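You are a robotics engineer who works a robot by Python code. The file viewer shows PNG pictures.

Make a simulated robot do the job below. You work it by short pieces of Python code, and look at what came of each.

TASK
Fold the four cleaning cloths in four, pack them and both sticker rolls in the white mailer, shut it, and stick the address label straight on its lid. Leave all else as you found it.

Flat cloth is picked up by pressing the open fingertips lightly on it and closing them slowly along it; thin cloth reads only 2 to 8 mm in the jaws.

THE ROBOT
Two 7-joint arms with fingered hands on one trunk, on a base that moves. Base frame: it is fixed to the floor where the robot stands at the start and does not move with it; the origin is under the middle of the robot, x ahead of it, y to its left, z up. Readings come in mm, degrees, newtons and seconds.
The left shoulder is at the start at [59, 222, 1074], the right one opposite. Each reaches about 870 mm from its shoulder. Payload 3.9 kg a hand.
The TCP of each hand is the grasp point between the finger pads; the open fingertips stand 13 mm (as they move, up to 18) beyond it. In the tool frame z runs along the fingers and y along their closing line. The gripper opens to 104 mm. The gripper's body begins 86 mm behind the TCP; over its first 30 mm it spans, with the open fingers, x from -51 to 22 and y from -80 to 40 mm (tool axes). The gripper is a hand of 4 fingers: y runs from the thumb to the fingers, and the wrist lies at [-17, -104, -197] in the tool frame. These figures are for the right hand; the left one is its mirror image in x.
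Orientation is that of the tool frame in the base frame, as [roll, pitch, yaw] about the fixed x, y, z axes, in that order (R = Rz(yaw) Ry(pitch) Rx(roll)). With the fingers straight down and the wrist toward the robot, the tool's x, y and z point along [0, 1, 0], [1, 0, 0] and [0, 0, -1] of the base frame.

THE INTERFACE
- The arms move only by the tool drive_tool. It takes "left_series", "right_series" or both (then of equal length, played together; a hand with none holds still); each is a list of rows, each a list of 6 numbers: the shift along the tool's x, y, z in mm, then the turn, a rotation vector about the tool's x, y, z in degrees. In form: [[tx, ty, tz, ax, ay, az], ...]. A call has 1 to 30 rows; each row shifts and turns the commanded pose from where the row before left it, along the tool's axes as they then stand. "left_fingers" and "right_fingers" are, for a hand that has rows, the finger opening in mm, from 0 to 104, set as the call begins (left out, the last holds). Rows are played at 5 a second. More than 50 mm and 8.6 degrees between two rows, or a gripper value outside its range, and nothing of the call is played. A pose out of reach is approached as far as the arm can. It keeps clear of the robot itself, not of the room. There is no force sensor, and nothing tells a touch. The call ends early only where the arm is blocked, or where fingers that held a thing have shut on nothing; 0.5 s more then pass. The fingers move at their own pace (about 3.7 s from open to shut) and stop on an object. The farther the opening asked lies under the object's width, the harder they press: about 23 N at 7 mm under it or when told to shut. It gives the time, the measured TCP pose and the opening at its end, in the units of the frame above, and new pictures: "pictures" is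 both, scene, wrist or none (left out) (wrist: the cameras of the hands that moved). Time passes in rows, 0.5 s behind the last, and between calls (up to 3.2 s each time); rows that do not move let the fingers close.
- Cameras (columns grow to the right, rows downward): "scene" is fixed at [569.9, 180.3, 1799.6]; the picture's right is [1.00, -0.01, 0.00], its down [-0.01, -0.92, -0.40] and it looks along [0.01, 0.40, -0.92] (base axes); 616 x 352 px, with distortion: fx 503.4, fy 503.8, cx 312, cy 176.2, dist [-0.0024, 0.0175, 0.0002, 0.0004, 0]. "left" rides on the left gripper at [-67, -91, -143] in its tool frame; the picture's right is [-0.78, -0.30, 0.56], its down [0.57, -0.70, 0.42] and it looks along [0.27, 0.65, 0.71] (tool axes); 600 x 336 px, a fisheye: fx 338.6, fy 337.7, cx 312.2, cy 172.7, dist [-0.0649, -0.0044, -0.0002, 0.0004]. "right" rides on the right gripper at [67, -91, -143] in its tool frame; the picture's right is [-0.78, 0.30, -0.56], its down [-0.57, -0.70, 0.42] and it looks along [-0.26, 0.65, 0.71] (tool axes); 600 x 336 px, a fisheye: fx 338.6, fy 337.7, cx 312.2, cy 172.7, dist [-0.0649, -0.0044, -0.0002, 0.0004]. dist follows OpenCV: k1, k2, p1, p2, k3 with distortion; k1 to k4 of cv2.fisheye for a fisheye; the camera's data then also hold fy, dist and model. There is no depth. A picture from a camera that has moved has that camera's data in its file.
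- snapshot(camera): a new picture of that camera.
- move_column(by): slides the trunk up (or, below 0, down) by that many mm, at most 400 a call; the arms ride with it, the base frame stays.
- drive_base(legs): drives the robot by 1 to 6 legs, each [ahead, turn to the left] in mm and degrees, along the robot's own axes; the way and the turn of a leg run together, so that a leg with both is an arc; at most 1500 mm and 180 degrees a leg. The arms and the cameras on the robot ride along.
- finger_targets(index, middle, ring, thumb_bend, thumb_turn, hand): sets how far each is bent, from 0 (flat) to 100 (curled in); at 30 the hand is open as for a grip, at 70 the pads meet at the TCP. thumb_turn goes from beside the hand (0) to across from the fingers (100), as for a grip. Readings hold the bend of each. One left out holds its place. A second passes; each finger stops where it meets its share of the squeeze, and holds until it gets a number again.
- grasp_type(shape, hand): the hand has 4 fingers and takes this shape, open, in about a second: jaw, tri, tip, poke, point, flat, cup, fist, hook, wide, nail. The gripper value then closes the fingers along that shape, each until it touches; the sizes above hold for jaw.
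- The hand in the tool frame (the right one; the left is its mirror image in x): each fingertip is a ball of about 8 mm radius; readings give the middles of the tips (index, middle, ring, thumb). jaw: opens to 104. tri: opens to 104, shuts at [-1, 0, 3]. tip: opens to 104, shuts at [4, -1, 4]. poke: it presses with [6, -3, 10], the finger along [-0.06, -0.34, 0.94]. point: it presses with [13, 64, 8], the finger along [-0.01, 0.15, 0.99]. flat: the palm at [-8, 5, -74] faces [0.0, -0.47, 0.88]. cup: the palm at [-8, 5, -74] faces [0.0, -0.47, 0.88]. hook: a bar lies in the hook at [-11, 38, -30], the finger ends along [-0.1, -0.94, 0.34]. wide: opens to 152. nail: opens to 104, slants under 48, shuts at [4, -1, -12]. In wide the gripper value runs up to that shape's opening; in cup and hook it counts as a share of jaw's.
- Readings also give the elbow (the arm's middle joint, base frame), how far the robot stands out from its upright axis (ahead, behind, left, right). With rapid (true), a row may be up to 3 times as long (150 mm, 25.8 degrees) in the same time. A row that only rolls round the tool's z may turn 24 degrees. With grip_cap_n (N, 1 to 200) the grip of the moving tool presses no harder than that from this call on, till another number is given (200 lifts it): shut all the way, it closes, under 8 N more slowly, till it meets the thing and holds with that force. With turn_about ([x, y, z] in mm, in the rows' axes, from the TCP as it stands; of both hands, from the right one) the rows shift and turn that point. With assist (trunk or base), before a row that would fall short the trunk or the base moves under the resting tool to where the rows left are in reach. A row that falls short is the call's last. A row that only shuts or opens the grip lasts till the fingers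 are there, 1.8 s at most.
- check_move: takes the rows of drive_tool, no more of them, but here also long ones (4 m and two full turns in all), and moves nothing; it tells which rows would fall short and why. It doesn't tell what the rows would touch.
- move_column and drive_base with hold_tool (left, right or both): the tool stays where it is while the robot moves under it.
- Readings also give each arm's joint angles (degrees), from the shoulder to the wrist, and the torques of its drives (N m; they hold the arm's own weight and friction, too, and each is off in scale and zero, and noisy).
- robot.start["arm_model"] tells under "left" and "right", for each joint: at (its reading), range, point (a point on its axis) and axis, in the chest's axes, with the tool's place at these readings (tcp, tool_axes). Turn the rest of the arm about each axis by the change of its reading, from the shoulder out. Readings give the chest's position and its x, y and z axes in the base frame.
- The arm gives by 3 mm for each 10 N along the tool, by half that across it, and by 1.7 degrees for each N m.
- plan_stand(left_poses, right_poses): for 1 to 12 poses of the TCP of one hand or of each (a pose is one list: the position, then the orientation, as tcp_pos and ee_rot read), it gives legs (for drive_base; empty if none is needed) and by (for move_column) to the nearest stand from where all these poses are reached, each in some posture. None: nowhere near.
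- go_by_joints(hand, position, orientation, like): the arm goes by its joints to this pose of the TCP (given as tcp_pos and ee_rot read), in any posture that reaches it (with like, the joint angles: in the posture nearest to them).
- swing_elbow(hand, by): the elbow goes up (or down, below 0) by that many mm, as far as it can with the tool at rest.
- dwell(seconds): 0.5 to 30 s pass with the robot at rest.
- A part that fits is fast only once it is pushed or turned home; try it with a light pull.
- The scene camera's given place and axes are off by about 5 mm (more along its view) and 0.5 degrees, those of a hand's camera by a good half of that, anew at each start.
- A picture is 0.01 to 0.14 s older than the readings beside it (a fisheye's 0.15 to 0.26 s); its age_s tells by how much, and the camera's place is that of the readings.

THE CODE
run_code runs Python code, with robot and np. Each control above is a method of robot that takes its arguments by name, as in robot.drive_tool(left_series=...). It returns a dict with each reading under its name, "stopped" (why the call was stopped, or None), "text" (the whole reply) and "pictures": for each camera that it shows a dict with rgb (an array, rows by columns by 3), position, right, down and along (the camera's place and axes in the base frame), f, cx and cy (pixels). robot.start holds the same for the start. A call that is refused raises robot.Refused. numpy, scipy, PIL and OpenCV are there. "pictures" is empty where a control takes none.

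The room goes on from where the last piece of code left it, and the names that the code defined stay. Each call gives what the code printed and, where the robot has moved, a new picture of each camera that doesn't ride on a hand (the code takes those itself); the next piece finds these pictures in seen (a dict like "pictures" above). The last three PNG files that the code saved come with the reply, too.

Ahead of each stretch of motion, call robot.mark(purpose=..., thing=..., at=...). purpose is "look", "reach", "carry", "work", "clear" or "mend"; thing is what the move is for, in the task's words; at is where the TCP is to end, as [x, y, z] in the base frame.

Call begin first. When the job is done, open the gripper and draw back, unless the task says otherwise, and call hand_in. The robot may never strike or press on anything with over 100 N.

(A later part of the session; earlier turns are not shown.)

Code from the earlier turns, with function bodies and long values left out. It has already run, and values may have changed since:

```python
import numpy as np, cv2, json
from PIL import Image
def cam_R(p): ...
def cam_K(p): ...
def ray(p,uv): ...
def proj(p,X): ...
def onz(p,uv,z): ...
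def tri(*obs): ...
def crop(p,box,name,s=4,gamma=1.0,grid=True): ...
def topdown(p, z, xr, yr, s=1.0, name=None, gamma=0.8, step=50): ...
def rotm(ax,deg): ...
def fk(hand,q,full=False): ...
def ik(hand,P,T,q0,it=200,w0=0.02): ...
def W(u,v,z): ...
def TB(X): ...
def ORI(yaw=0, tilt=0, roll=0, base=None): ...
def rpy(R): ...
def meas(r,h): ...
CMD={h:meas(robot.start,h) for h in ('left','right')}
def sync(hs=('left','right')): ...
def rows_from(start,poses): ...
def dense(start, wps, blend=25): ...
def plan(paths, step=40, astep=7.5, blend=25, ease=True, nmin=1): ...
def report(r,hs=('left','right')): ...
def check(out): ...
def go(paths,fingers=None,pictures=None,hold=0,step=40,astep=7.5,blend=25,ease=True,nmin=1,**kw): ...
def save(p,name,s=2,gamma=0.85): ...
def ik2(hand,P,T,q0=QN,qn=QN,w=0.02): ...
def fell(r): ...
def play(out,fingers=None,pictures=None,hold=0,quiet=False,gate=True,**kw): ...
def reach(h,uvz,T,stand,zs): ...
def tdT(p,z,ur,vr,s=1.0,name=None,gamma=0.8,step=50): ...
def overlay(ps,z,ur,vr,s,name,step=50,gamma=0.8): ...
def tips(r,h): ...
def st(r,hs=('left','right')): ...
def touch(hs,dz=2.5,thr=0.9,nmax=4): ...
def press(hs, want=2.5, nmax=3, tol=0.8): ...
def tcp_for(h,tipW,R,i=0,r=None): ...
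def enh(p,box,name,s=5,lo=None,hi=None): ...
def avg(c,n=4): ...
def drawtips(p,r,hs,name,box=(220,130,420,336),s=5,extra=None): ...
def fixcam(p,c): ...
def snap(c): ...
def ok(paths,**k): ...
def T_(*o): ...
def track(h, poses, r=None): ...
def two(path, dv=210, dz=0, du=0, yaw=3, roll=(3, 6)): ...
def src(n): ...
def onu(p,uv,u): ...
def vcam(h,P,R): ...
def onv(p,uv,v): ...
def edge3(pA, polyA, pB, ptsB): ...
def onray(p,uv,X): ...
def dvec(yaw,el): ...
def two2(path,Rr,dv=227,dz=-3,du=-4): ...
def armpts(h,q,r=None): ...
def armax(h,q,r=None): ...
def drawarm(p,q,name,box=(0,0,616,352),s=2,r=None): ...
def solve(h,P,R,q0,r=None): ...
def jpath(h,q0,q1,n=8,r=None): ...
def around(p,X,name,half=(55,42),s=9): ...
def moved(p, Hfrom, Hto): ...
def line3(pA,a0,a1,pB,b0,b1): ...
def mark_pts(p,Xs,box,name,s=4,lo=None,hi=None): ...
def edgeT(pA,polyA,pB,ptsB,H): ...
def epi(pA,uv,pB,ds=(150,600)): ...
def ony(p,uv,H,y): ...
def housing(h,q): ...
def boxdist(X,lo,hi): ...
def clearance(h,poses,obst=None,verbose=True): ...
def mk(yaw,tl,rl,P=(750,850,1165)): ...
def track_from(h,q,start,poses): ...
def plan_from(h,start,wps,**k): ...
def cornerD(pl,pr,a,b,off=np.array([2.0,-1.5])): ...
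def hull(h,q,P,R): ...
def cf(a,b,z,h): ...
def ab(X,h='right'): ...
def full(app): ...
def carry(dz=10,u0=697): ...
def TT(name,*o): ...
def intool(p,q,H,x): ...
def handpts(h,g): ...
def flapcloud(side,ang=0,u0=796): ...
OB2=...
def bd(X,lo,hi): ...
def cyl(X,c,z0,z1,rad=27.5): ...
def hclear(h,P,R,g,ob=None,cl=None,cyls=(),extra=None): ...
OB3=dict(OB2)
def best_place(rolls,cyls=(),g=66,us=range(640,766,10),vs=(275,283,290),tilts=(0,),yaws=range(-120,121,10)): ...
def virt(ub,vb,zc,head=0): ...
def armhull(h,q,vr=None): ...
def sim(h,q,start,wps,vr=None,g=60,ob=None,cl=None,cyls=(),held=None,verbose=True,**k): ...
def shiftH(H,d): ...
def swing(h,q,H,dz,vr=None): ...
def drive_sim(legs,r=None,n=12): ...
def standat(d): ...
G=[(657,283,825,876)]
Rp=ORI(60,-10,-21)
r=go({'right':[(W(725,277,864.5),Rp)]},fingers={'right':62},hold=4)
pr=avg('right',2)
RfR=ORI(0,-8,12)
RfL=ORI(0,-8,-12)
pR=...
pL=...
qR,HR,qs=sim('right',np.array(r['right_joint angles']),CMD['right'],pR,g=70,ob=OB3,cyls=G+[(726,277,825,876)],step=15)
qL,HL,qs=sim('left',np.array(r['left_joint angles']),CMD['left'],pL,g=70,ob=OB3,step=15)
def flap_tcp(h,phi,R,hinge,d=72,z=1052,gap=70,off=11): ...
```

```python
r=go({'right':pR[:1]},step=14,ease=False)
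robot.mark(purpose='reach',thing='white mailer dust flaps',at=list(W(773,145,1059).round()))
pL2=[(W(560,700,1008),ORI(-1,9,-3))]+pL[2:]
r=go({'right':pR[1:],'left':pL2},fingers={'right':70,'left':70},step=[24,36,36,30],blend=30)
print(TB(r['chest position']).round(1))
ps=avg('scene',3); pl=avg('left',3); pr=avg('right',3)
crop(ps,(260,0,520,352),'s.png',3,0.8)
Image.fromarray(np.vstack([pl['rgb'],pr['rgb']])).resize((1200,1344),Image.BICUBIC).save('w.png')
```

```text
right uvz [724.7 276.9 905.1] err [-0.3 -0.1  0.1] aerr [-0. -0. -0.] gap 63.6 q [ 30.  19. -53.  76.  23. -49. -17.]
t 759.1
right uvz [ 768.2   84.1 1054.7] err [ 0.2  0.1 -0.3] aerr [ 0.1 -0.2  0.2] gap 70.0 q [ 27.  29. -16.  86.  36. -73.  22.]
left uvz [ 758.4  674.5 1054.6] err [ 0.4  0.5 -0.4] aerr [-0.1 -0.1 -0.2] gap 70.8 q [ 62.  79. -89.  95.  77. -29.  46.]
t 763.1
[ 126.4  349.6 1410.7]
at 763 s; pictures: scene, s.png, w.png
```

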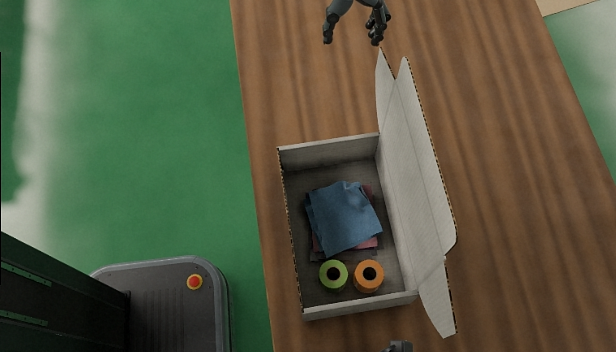

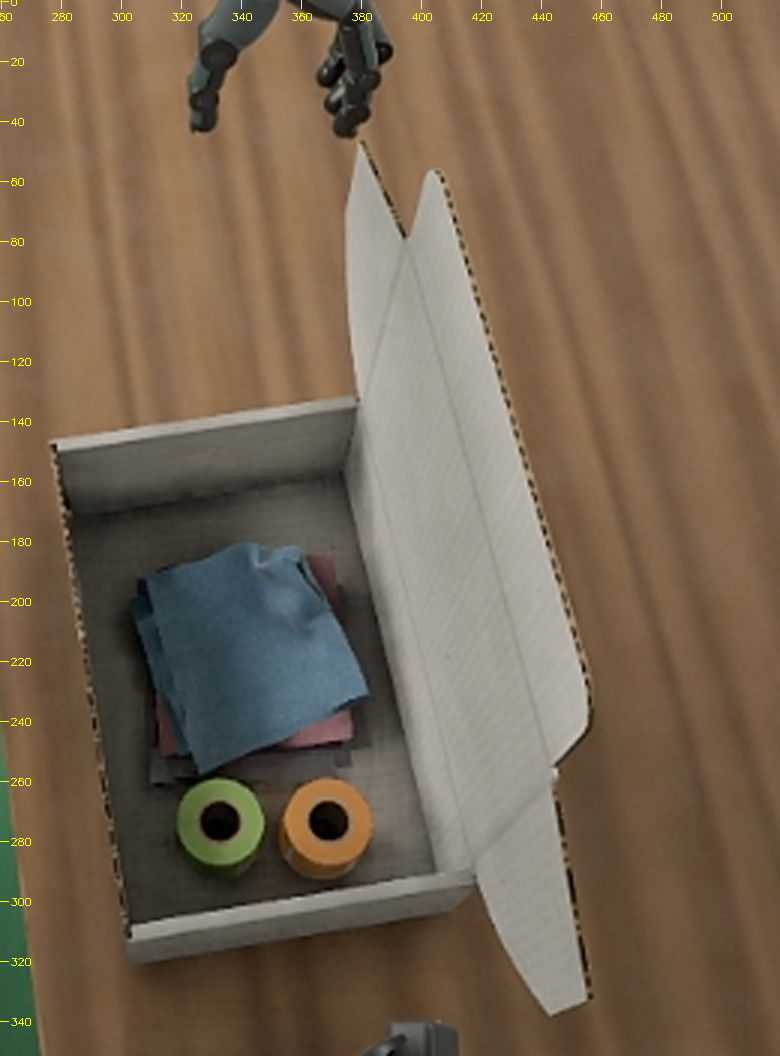

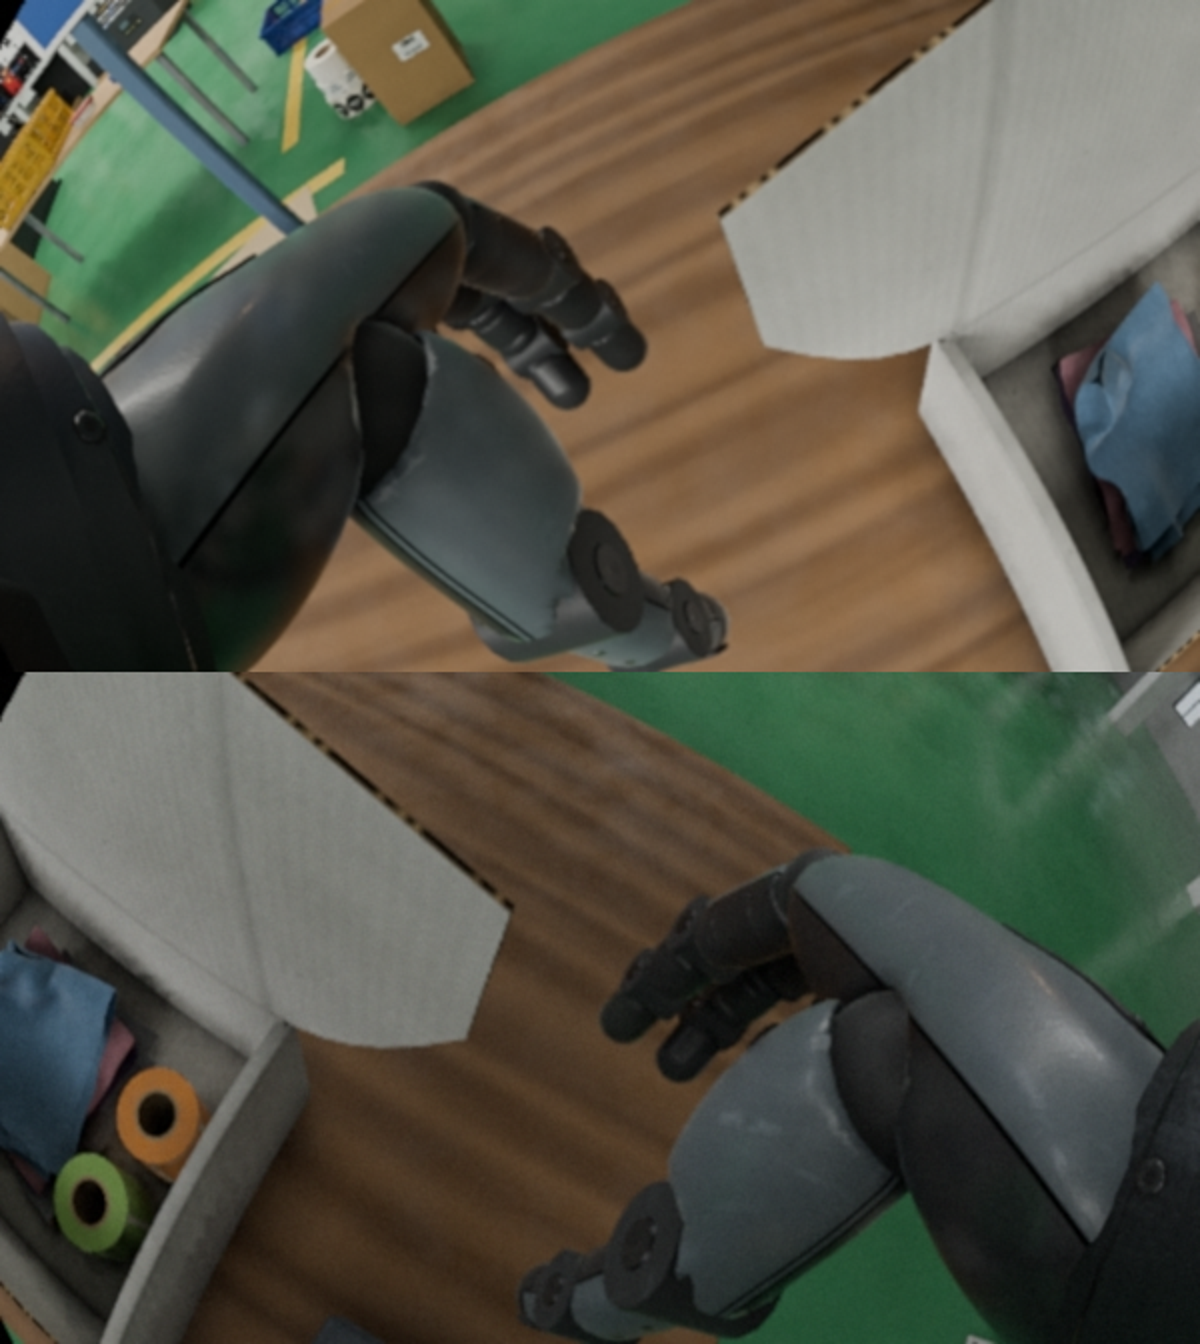

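```python
print('R tip',TB(onz(pr,(256,119),1094)).round(1),'corner2',TB(onz(pr,(233,183.5),1019)).round(1),'crease foot',TB(onz(pr,(136,173),930)).round(1),'wall end',TB(onz(pr,(146,176),926)).round(1))
print('  crease',[onu(pr,q,794).round() for q in [(136,173),(121,105),(111,30)]])
print('L tip',TB(onz(pl,(360.5,108),1092)).round(1),'corner2',TB(onz(pl,(382.5,173),1017)).round(1),'crease foot',TB(onz(pl,(477.5,168),928)).round(1),'wall end',TB(onz(pl,(467,172),924)).round(1))
print('  crease',[onu(pl,q,786).round() for q in [(477.5,168),(492,100),(504,15)]])
TT('R tip',(pr,(256,119)),(ps,(455.5,333)))
TT('L tip',(pl,(360.5,108)),(ps,(379.5,47.5)))
print('L index tip',tips(r,'left')[0],'scene',proj(ps,W(*tips(r,'left')[0])),'thumb',proj(ps,W(*tips(r,'left')[3])))
```

```text
R tip [[ 791.6  136.4 1094. ]] corner2 [[ 791.6  136.6 1019. ]] crease foot [[791.6 230.5 930. ]] wall end [[795.7 221.5 926. ]]
  crease [array([[794., 233., 922.]]), array([[ 794.,  232., 1032.]]), array([[ 794.,  231., 1101.]])]
L tip [[ 790.7  621.6 1092. ]] corner2 [[ 792.4  622.6 1017. ]] crease foot [[792.8 532.3 928. ]] wall end [[796.3 542.4 924. ]]
  crease [array([[786., 539., 947.]]), array([[ 786.,  536., 1043.]]), array([[ 786.,  532., 1113.]])]
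R tip [ 795.3  138.8 1088.6] 3.1
L tip [ 794.6  621.4 1088.4] 1.4
L index tip [ 800.3  662.1 1046.9] scene [[374.8  44. ]] thumb [[327.6  41.1]]
at 763 s; pictures: none, as the robot has not moved
```

```python
HG={'right':(794,231),'left':(794,530)}; RF={'right':RfR,'left':RfL}
def fl(h,phi,**k): 
    k.setdefault('d',76); k.setdefault('z',1048); return flap_tcp(h,phi,RF[h],HG[h],**k)
pp={h:[(CMD[h][0]+W(8,(22 if h=='right' else -16),0),RF[h]),fl(h,0,off=20),fl(h,8),fl(h,28)] for h in ('left','right')}
print([[TB(x[0]).round().tolist() for x in pp[h]] for h in pp]); print(ok(pp))
robot.mark(purpose='work',thing='white mailer dust flaps',at=list(fl('right',105)[0].round()))
r=go(pp,step=[22,22,10,10],blend=6)
st(r)
ps=avg('scene',3); pl=avg('left',2); pr=avg('right',2)
crop(ps,(260,0,520,352),'s.png',3,0.8)
Image.fromarray(np.vstack([pl['rgb'],pr['rgb']])).resize((900,1008),Image.BICUBIC).save('w.png')
```

```text
[[[766.0, 658.0, 1055.0], [772.0, 617.0, 1055.0], [752.0, 618.0, 1055.0], [726.0, 614.0, 1055.0]], [[776.0, 106.0, 1055.0], [772.0, 144.0, 1055.0], [752.0, 143.0, 1055.0], [726.0, 147.0, 1055.0]]]
ok
left uvz [ 725.5  614.1 1054.4] err [-0.   0.5 -0.2] aerr [-0.2  0.  -0.2] gap 71.1 q [ 61.  81. -90. 107.  59. -31.  66.]
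right uvz [ 726.   147.1 1054.1] err [ 0.5 -0.2 -0.5] aerr [ 0.  -0.2  0.3] gap 69.3 q [ 21.  25. -20.  99.  28. -77.  31.]
t 766.0
left err [-0.   0.5 -0.2] tipz [1046.3 1041.9 1041.1 1056.8] gap 71.1 tq [12.89, 7.15, 8.5, 0.6, -0.75, 0.46, -0.03] bend [43.0, 43.0, 43.0, 43.0, 99.0]
right err [ 0.5 -0.2 -0.5] tipz [1046.7 1042.3 1041.3 1056.5] gap 69.3 tq [11.57, 3.98, 5.08, 7.26, -0.8, 0.54, -0.07] bend [43.0, 43.0, 43.0, 43.0, 99.0]
at 766 s; pictures: scene, s.png, w.png
```

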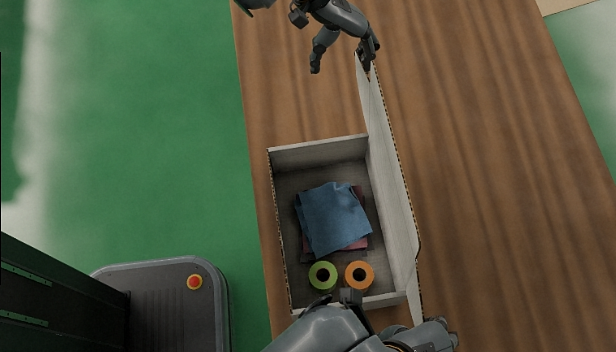

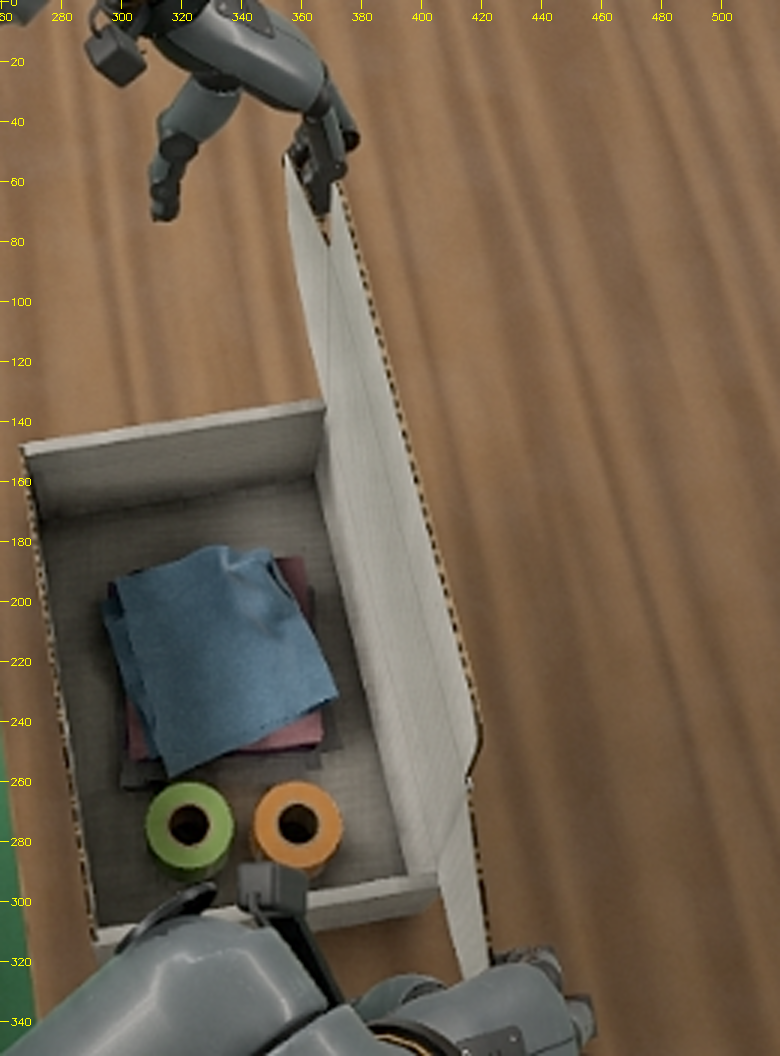

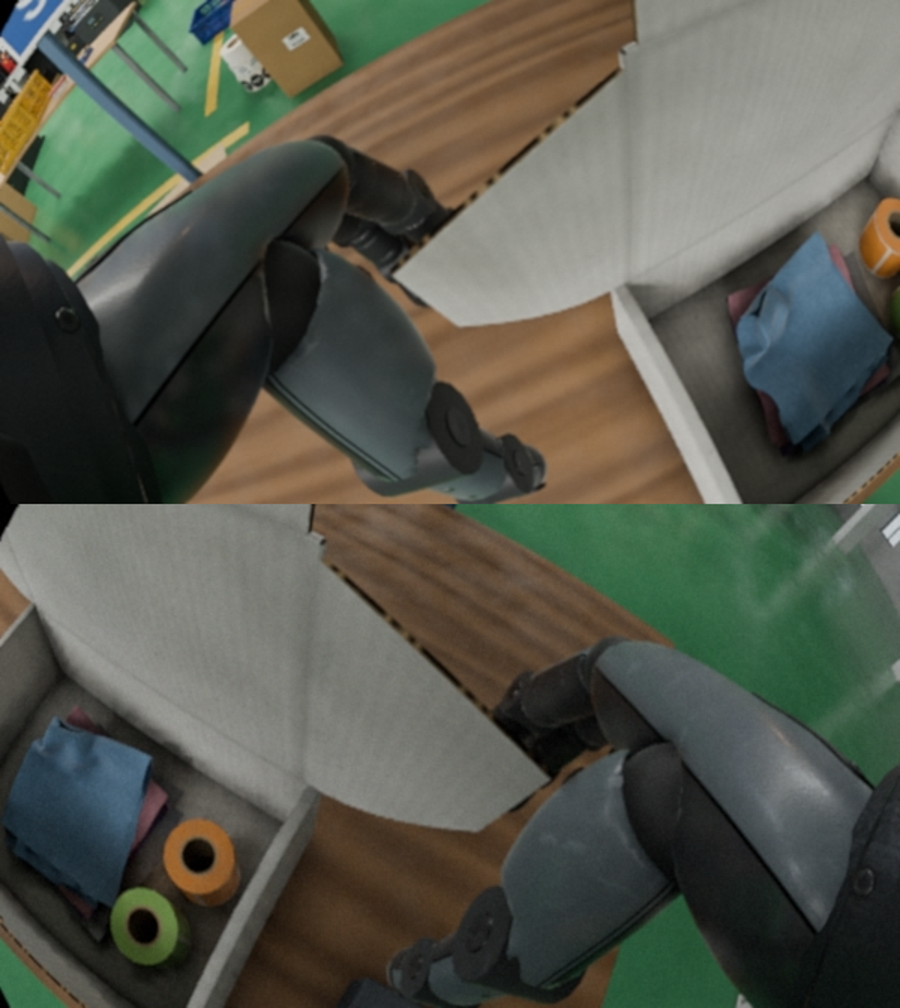

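```python
print('box corners scene',[TB(onz(ps,q,926)).round().tolist() for q in [(266.3,148),(291,314),(406,296),(367,133.5)]],'before',[TB(onz(ps,q,926)).round().tolist() for q in [(276.5,147),(301.5,313),(417,294),(378,132.5)]])
print('R crease foot',TB(onz(pr,(202,188),930)).round(1),'top',TB(onz(pr,(212,25),1134)).round(1),'tip',TB(onz(pr,(367,181),1094)).round(1),'c2',TB(onz(pr,(316,218),1019)).round(1))
print('L crease foot',TB(onz(pl,(419,190),928)).round(1),'top',TB(onz(pl,(418,30),1132)).round(1),'tip',TB(onz(pl,(263,181),1092)).round(1),'c2',TB(onz(pl,(305,217),1017)).round(1))
def fork(h,phi,hinge,d=58,z=1060,tilt=-20,roll=25,lead=0):
    sg=1 if h=='right' else -1; a=np.radians(phi)
    return (W(hinge[0]-d*np.sin(a),hinge[1]-sg*d*np.cos(a),z),ORI(-sg*(phi+lead),tilt,sg*roll))
def allpts(h,q,H,g):
    hp=handpts(h,g); return np.vstack([np.c_[TB(H[0]+hp[:,:3]@H[1].T),hp[:,3]],armhull(h,q)[0]])
def gapLR(qL,HL,qR,HR,g=6):
    A=allpts('left',qL,HL,g); B=allpts('right',qR,HR,g)
    D=np.linalg.norm(A[:,None,:3]-B[None,:,:3],axis=2)-A[:,3,None]-B[None,:,3]; i,j=np.unravel_index(D.argmin(),D.shape); return round(D.min()),int(i),int(j)
def shifted(ob,du): return {k:((tuple(np.add(a,(du,0,0))),tuple(np.add(b,(du,0,0)))) if k in ('lid','front','wallL','wallR','stack') else (a,b)) for k,(a,b) in ob.items()}
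OB4=shifted(OB2,-21); HG={'right':(773,231),'left':(773,530)}
for tilt,roll in ((-20,25),(-28,25),(-25,40)):
    res={}
    print('--',tilt,roll)
    for h in ('left','right'):
        w=[fork(h,p,HG[h],tilt=tilt,roll=roll) for p in (0,20,40,60,80,100,115)]
        res[h]=sim(h,np.array(r[h+'_joint angles']),CMD[h],w,g=6,ob=OB4,cl={},step=15)
    print(gapLR(res['left'][0],res['left'][1],res['right'][0],res['right'][1]))
```

```text
box corners scene [[[574.0, 544.0, 926.0]], [[576.0, 226.0, 926.0]], [[775.0, 224.0, 926.0]], [[773.0, 544.0, 926.0]]] before [[[594.0, 543.0, 926.0]], [[594.0, 224.0, 926.0]], [[794.0, 224.0, 926.0]], [[795.0, 542.0, 926.0]]]
R crease foot [[770.1 230.2 930. ]] top [[ 750.1  229.9 1134. ]] tip [[ 748.5  140.  1094. ]] c2 [[ 755.3  140.3 1019. ]]
L crease foot [[770.3 532.6 928. ]] top [[ 747.8  529.3 1132. ]] tip [[ 747.3  619.1 1092. ]] c2 [[ 757.3  622.5 1017. ]]
-- -20 25
left 20 rows; err 2.0 q [  31.   25.  -41.   97.   14. -114.  172.] elbow [ 387.  650. 1189.] |J6|min 32.0 {'lid': (22, 19, 28)}
right 20 rows; err 0.0 q [  28.  -14.  -22.   76.  -29. -107.  150.] elbow [ 337.  211. 1171.] |J6|min 78.0 {'lid': (22, 19, 28)}
(-76, 30, 41)
-- -28 25
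left 20 rows; err 2.9 q [  26.   26.  -37.  102.   14. -108.  172.] elbow [ 367.  660. 1179.] |J6|min 33.0 {'lid': (33, 19, 28)}
right 20 rows; err 0.0 q [  24.  -12.  -22.   83.  -24. -104.  151.] elbow [ 325.  198. 1160.] |J6|min 79.0 {'lid': (33, 19, 28)}
(-59, 42, 30)
-- -25 40
left 21 rows; err 1.2 q [  19.   14.  -35.   96.  -14. -106.  172.] elbow [ 334.  607. 1147.] |J6|min 19.0 {'lid': (38, 20, 18)}
right 21 rows; err 0.0 q [ 18. -21. -21.  78. -48. -93. 158.] elbow [ 292.  237. 1160.] |J6|min 76.0 {'lid': (35, 5, 4)}
(-75, 41, 41)
at 766 s; pictures: none, as the robot has not moved
```

```python
def fk2(h,phi,hinge,d=54,z=1056,lead=0): return fork(h,phi,hinge,d=d,z=z,tilt=-8,roll=20,lead=lead)
res={}
for h in ('left','right'):
    w=[fk2(h,p,HG[h],lead=l) for p,l in ((0,0),(20,6),(40,8),(62,8))]
    res[h]=sim(h,np.array(r[h+'_joint angles']),CMD[h],w,g=6,ob=OB4,cl={},step=15)
print(gapLR(res['left'][0],res['left'][1],res['right'][0],res['right'][1]))
pp={h:[(fk2(h,0,HG[h])[0]+W(-5,0,0),fk2(h,0,HG[h])[1])] for h in ('left','right')}
print([TB(pp[h][0][0]).round() for h in pp],ok(pp))
r=go(pp,fingers={'left':34,'right':34},step=12,hold=1)
st(r)
ps=avg('scene',3); pl=avg('left',2); pr=avg('right',2)
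crop(ps,(260,0,520,352),'s.png',3,0.8)
Image.fromarray(np.vstack([pl['rgb'],pr['rgb']])).resize((1200,1344),Image.BICUBIC).save('w.png')
```

```text
left 14 rows; err 0.0 q [ 52.  63. -78. 112.  35. -82. 152.] elbow [ 412.  775. 1345.] |J6|min 27.0 {'lid': (35, 13, 28)}
right 14 rows; err 0.0 q [ 20.   0. -25.  91. -23. -94. 102.] elbow [ 311.  138. 1143.] |J6|min 72.0 {'lid': (31, 4, 4)}
(92, 42, 30)
[array([ 768.,  584., 1056.]), array([ 768.,  177., 1056.])] ok
left uvz [ 768.   583.8 1056.2] err [ 0.  -0.2  0.2] aerr [-0.1 -0.  -0.3] gap 33.8 q [ 62.  73. -88.  97.  72. -27.  58.]
right uvz [ 768.1  177.  1055.8] err [ 0.1  0.  -0.2] aerr [ 0.  -0.   0.1] gap 31.9 q [ 27.  21. -18.  88.  33. -72.  30.]
t 767.8
left err [ 0.  -0.2  0.2] tipz [1051.5 1045.4 1041.  1057.1] gap 33.8 tq [15.06, 7.22, 8.46, 0.47, -0.91, 0.7, 0.04] bend [57.0, 57.0, 56.0, 57.0, 100.0]
right err [ 0.1  0.  -0.2] tipz [1051.8 1045.5 1041.4 1056.9] gap 31.9 tq [12.74, 3.81, 4.59, 7.71, -0.82, 0.76, -0.03] bend [58.0, 58.0, 57.0, 59.0, 100.0]
at 768 s; pictures: scene, s.png, w.png
```

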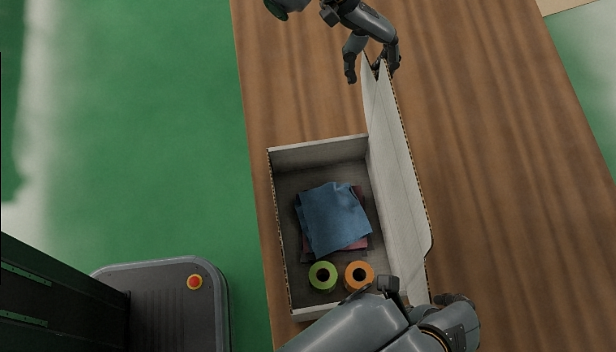

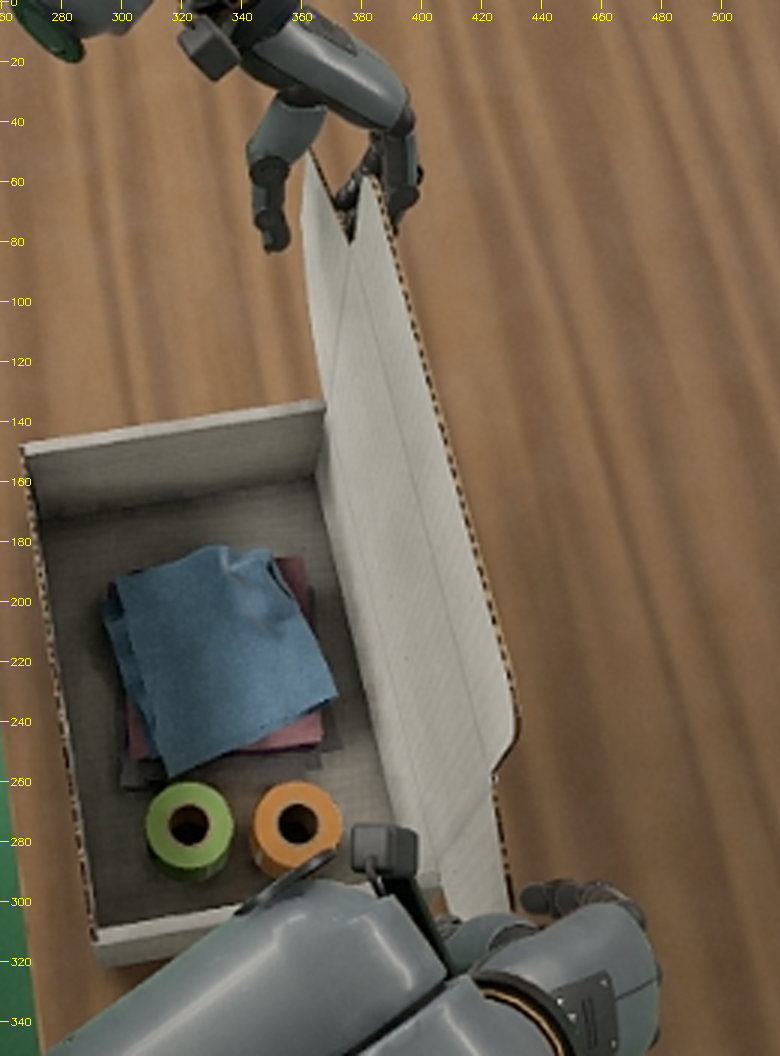

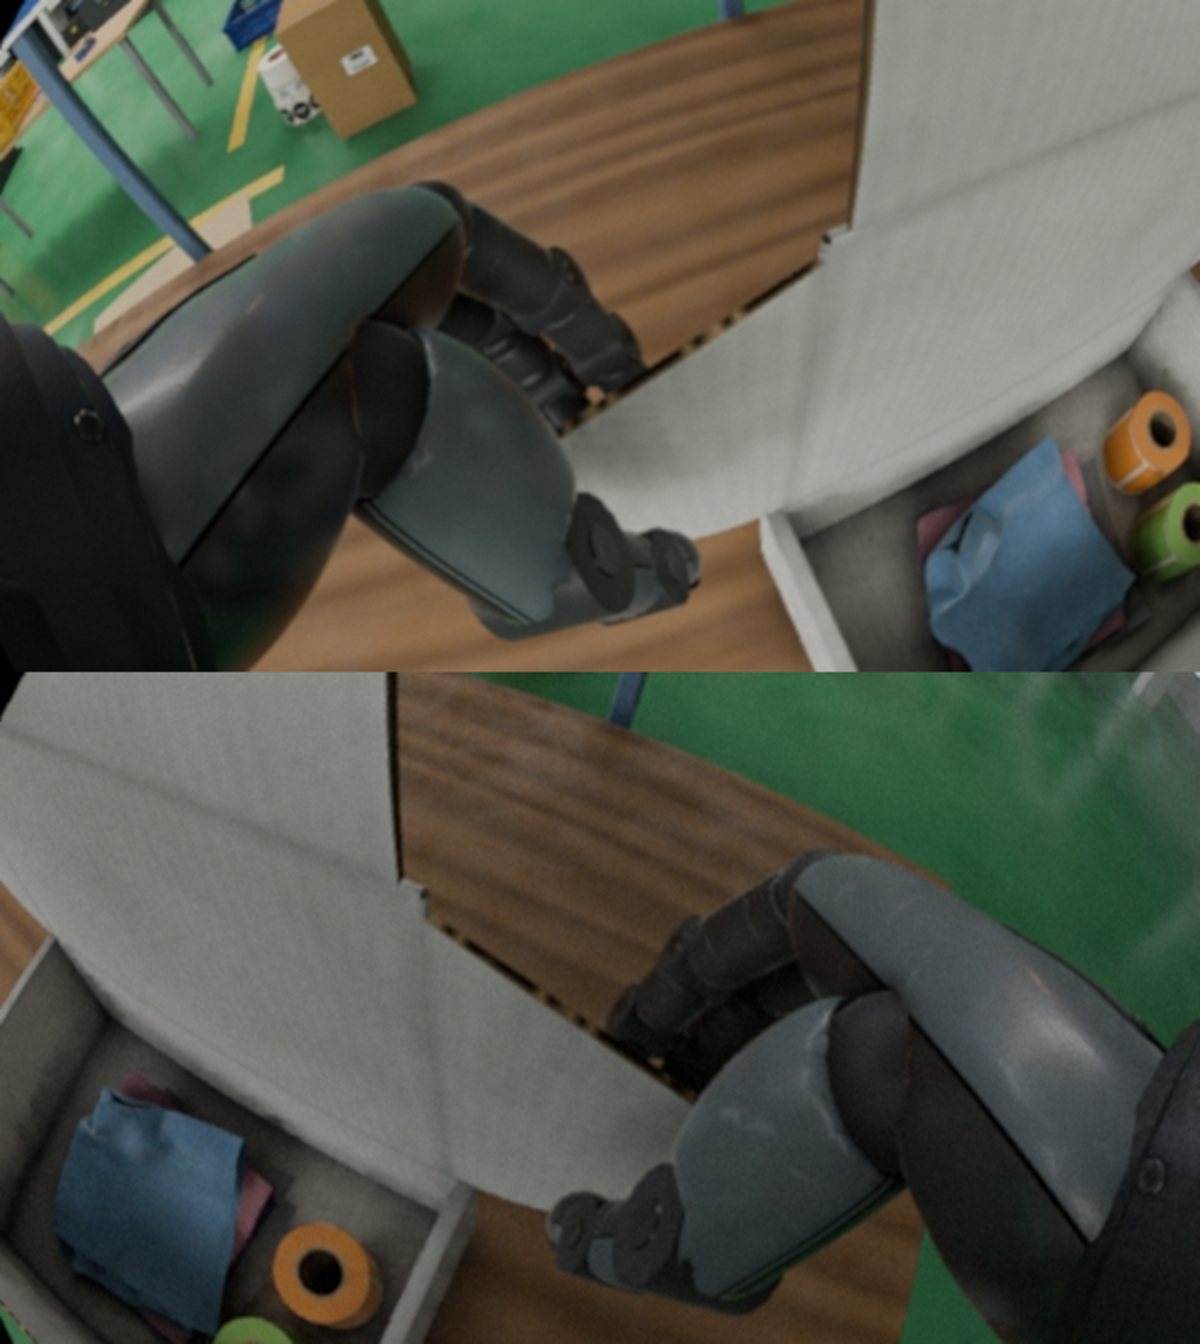

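```python
print('R crease foot',TB(onz(pr,(227,255),930)).round(1),'flap top root',TB(onz(pr,(214,123),1128)).round(1),'lid corner',TB(onz(pr,(213,110),1136)).round(1))
print('L crease foot',TB(onz(pl,(394,254),928)).round(1),'flap top root',TB(onz(pl,(411,131),1126)).round(1),'lid corner',TB(onz(pl,(411,118),1134)).round(1))
TT('lid corner R',(pr,(213,110)),(ps,(424.5,259)))
TT('L flap tip',(pl,(411,131)),(ps,(376.5,81)))
print('tuck top scene',[onv(ps,q,v).round() for q,v in [((384,59),520),((432.5,235),250)]])
```

```text
R crease foot [[770.4 229.2 930. ]] flap top root [[ 764.9  229.1 1128. ]] lid corner [[ 764.3  229.  1136. ]]
L crease foot [[772.9 532.6 928. ]] flap top root [[ 761.9  532.3 1126. ]] lid corner [[ 761.6  532.7 1134. ]]
lid corner R [ 770.3  235.8 1125.9] 7.1
L flap tip [ 765.   531.6 1123.6] 2.9
tuck top scene [array([[ 766.,  520., 1198.]]), array([[ 766.,  250., 1201.]])]
at 768 s; pictures: none, as the robot has not moved
```

```python
HG={'right':(767.5,229.5),'left':(767,532)}
pp={h:[fk2(h,0,HG[h])] for h in ('left','right')}
r=go(pp,fingers={'left':5,'right':5},hold=5)
st(r); print(r['left_fingertips'],r['right_fingertips'])
pp={h:[fk2(h,p,HG[h],lead=l) for p,l in ((2,5),(14,8),(28,8))] for h in ('left','right')}
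r=go(pp,step=8,astep=4,blend=5)
st(r); print(r['left_fingertips'],r['right_fingertips'])
ps=avg('scene',3); pl=avg('left',2); pr=avg('right',2)
crop(ps,(230,0,490,352),'s.png',3,0.8)
Image.fromarray(np.vstack([pl['rgb'],pr['rgb']])).resize((1200,1344),Image.BICUBIC).save('w.png')
```

```text
left uvz [ 766.9  586.1 1055.8] err [-0.1  0.1 -0.2] aerr [-0.1 -0.1 -0.3] gap 6.5 q [ 62.  73. -88.  97.  72. -27.  58.]
right uvz [ 767.7  175.8 1055.5] err [ 0.2  0.3 -0.5] aerr [-0.1 -0.1  0.3] gap 7.2 q [ 27.  21. -18.  88.  33. -72.  30.]
t 769.5
left err [-0.1  0.1 -0.2] tipz [1054.  1047.4 1043.9 1057. ] gap 6.5 tq [14.78, 7.29, 8.65, 0.74, -0.73, 0.77, 0.03] bend [70.0, 70.0, 70.0, 68.0, 100.0]
right err [ 0.2  0.3 -0.5] tipz [1053.8 1048.1 1042.3 1055.5] gap 7.2 tq [12.89, 3.55, 4.73, 7.71, -0.66, 0.67, -0.02] bend [70.0, 70.0, 70.0, 68.0, 100.0]
[[-7.3, 7.6, 3.5], [10.8, 9.9, 3.6], [30.0, 7.6, 0.7], [-0.6, -7.8, 0.1]] [[7.2, 8.0, 3.2], [-11.4, 8.7, 2.5], [-30.8, 8.2, 1.8], [0.4, -8.3, 1.4]]
left uvz [ 741.9  581.1 1056.1] err [0.3 1.4 0.1] aerr [ 0.2 -0.1 -0.1] gap 5.2 q [ 51.  74. -80. 110.  34. -51. 119.]
right uvz [ 742.5  181.4 1056.2] err [ 0.3 -0.4  0.2] aerr [-0.1 -0.2  0.2] gap 5.0 q [ 18.  12. -21.  97.   0. -79.  69.]
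t 772.4
left err [0.3 1.4 0.1] tipz [1054.1 1047.9 1042.6 1054.2] gap 5.2 tq [13.05, 5.67, 8.55, 3.04, -1.04, 0.58, 0.18] bend [70.0, 69.0, 65.0, 67.0, 100.0]
right err [ 0.3 -0.4  0.2] tipz [1053.5 1047.8 1042.8 1055.5] gap 5.0 tq [11.56, -1.21, 2.07, 8.32, -0.55, 0.65, 0.02] bend [70.0, 69.0, 67.0, 67.0, 100.0]
[[-7.8, 9.2, 3.6], [11.3, 8.2, 3.5], [30.8, 13.7, 1.3], [0.7, -13.3, 3.7]] [[6.9, 9.2, 4.1], [-10.6, 8.8, 3.9], [-29.9, 11.3, 1.9], [0.4, -12.6, 2.7]]
at 772 s; pictures: scene, s.png, w.png
```

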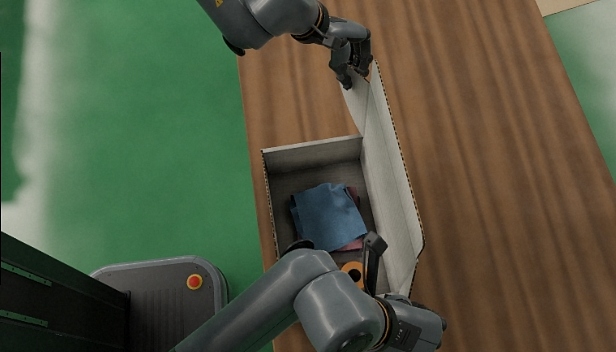

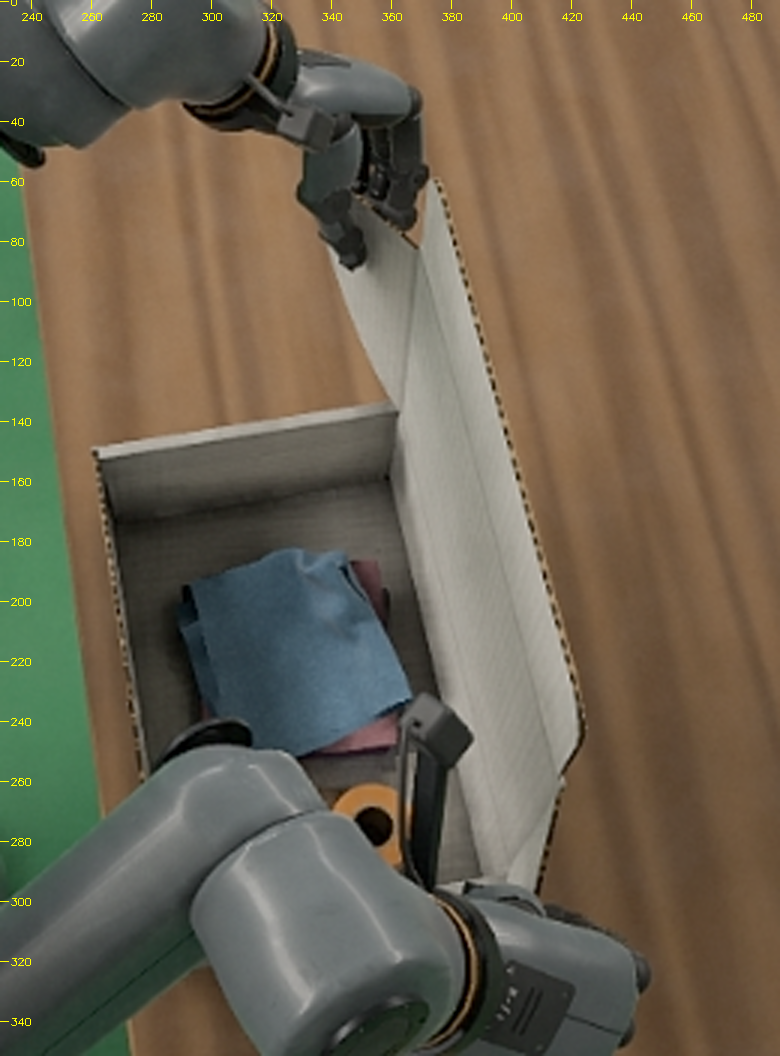

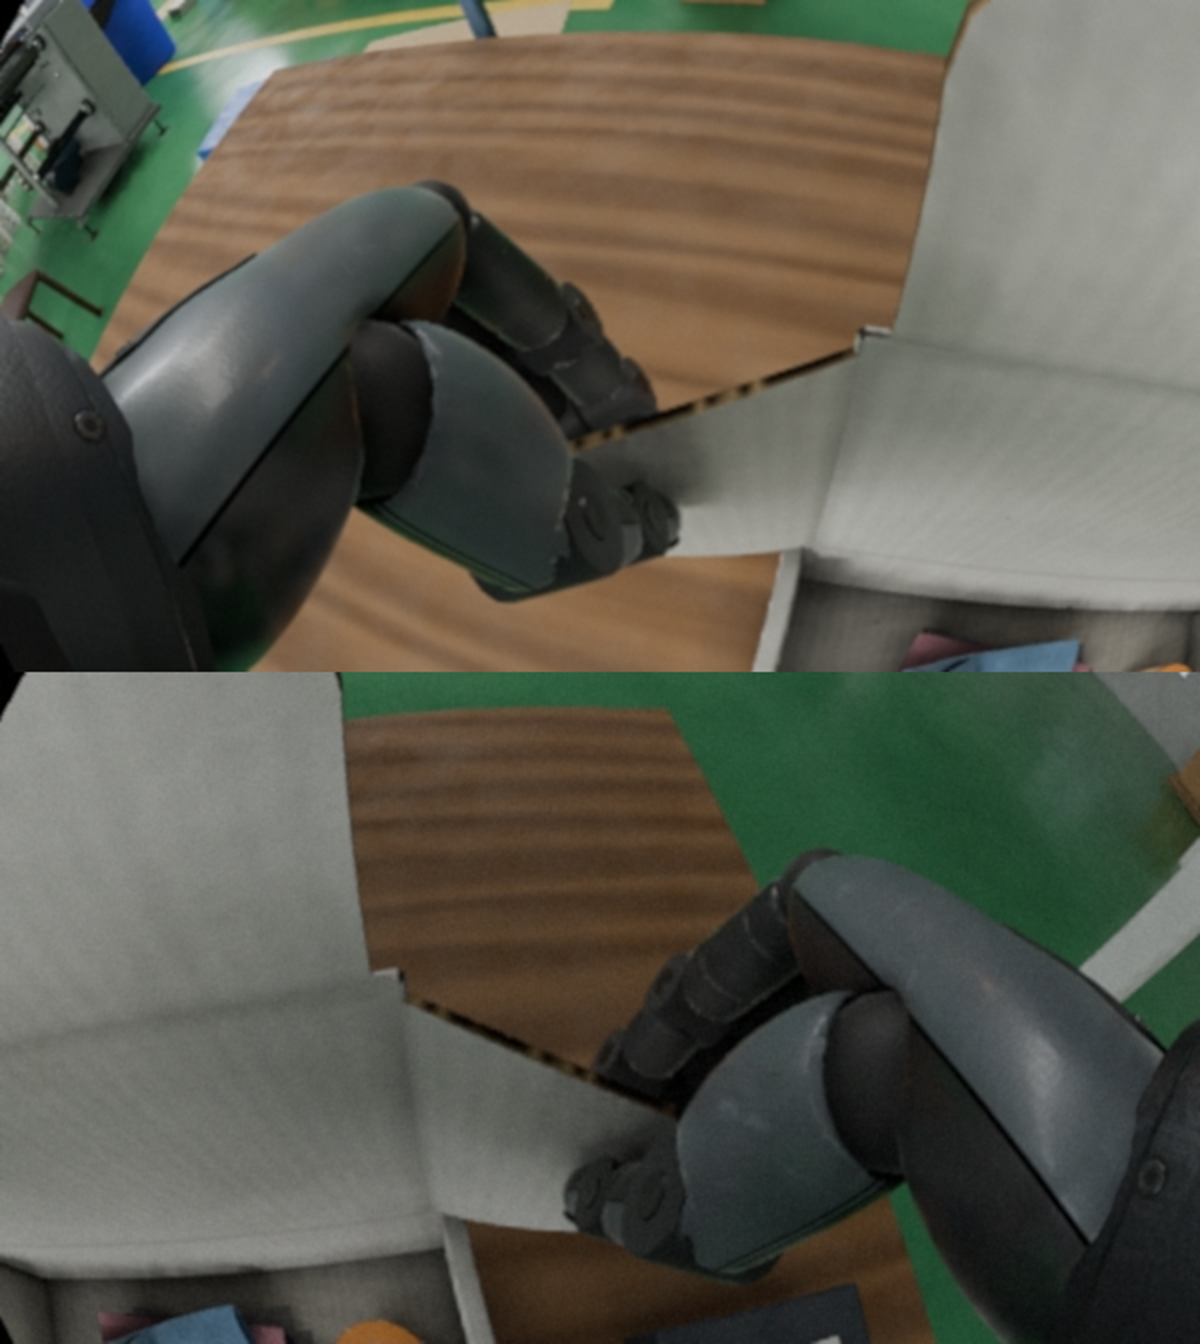

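```python
def flapang(p,a,b,za,zb,h):
    A=TB(onz(p,a,za))[0]; B=TB(onz(p,b,zb))[0]; d=B-A; sg=1 if h=='right' else -1
    print(h,'root',A.round(1),'pt',B.round(1),'phi',round(np.degrees(np.arctan2(-d[0],-sg*d[1])),1),'len',round(np.hypot(d[0],d[1])))
flapang(pr,(204,165),(335,221),1128,1106,'right')
flapang(pl,(427,177),(288,225),1126,1103,'left')
print('R foot',TB(onz(pr,(219,270),930)).round(1),'L foot',TB(onz(pl,(403,273),928)).round(1))
print('box scene',[TB(onz(ps,q,926)).round().tolist() for q in [(260.5,149),(361.5,135)]])
print('tuck top scene',[onv(ps,q,v).round() for q,v in [((375,59.5),520),((424,238),250)]])
```

```text
right root [ 753.4  231.6 1128. ] pt [ 733.4  184.9 1106. ] phi 23.2 len 51
left root [ 748.9  528.4 1126. ] pt [ 731.2  579.2 1103. ] phi 19.2 len 54
R foot [[762.5 232.6 930. ]] L foot [[759.8 532.1 928. ]]
box scene [[[563.0, 544.0, 926.0]], [[762.0, 542.0, 926.0]]]
tuck top scene [array([[ 752.,  520., 1199.]]), array([[ 757.,  250., 1193.]])]
at 772 s; pictures: none, as the robot has not moved
```

```python
H0={'right':np.array((757,232.)),'left':np.array((753,530.))}; H1={'right':np.array((765,231.5)),'left':np.array((764,530.5))}
pp={}
for h,b0 in (('right',16),('left',12)):
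    pp[h]=[fk2(h,b0+(52-b0)*s,H0[h]+(H1[h]-H0[h])*s,d=53,lead=(36-b0)+(20-(36-b0))*s) for s in (0.33,0.66,1)]
    sim(h,np.array(r[h+'_joint angles']),CMD[h],pp[h],g=6,ob=shifted(OB2,-30),cl={},step=15)
print(ok(pp))
r=go(pp,step=8,astep=4,blend=5)
st(r); print(r['left_fingertips'],r['right_fingertips'])
ps=avg('scene',3); pl=avg('left',2); pr=avg('right',2)
crop(ps,(230,0,490,352),'s.png',3,0.8)
Image.fromarray(np.vstack([pl['rgb'],pr['rgb']])).resize((1200,1344),Image.BICUBIC).save('w.png')
```

```text
right 6 rows; err 0.0 q [ 19.  -1. -24.  91. -24. -94. 103.] elbow [ 308.  141. 1146.] |J6|min 80.0 {'lid': (25, 5, 28)}
left 6 rows; err 0.0 q [ 51.  63. -77. 112.  35. -83. 153.] elbow [ 409.  777. 1346.] |J6|min 54.0 {'lid': (26, 5, 28)}
ok
right uvz [ 722.4  198.7 1056.4] err [-0.8 -0.2  0.4] aerr [-0.2 -0.2  0.1] gap 5.4 q [ 23.  12. -34.  94. -11. -98. 113.]
left uvz [ 721.8  563.7 1056.4] err [-0.4  0.6  0.4] aerr [ 0.2 -0.1 -0.1] gap 5.5 q [ 50.  63. -77. 112.  34. -83. 153.]
t 775.1
left err [-0.4  0.6  0.4] tipz [1054.4 1048.2 1042.  1054.5] gap 5.5 tq [14.09, 5.06, 8.38, 3.3, -1.19, 0.0, 0.06] bend [70.0, 69.0, 65.0, 67.0, 100.0]
right err [-0.8 -0.2  0.4] tipz [1053.3 1048.  1042.9 1055. ] gap 5.4 tq [11.22, -1.8, 3.21, 6.92, -1.02, 0.35, -0.01] bend [69.0, 69.0, 67.0, 66.0, 100.0]
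[[-7.8, 9.2, 3.6], [10.4, 8.9, 3.7], [30.9, 13.5, 2.3], [0.7, -13.3, 3.7]] [[7.2, 9.1, 4.6], [-10.6, 8.8, 3.9], [-29.9, 11.3, 1.9], [-0.6, -14.0, 3.3]]
at 775 s; pictures: scene, s.png, w.png
```

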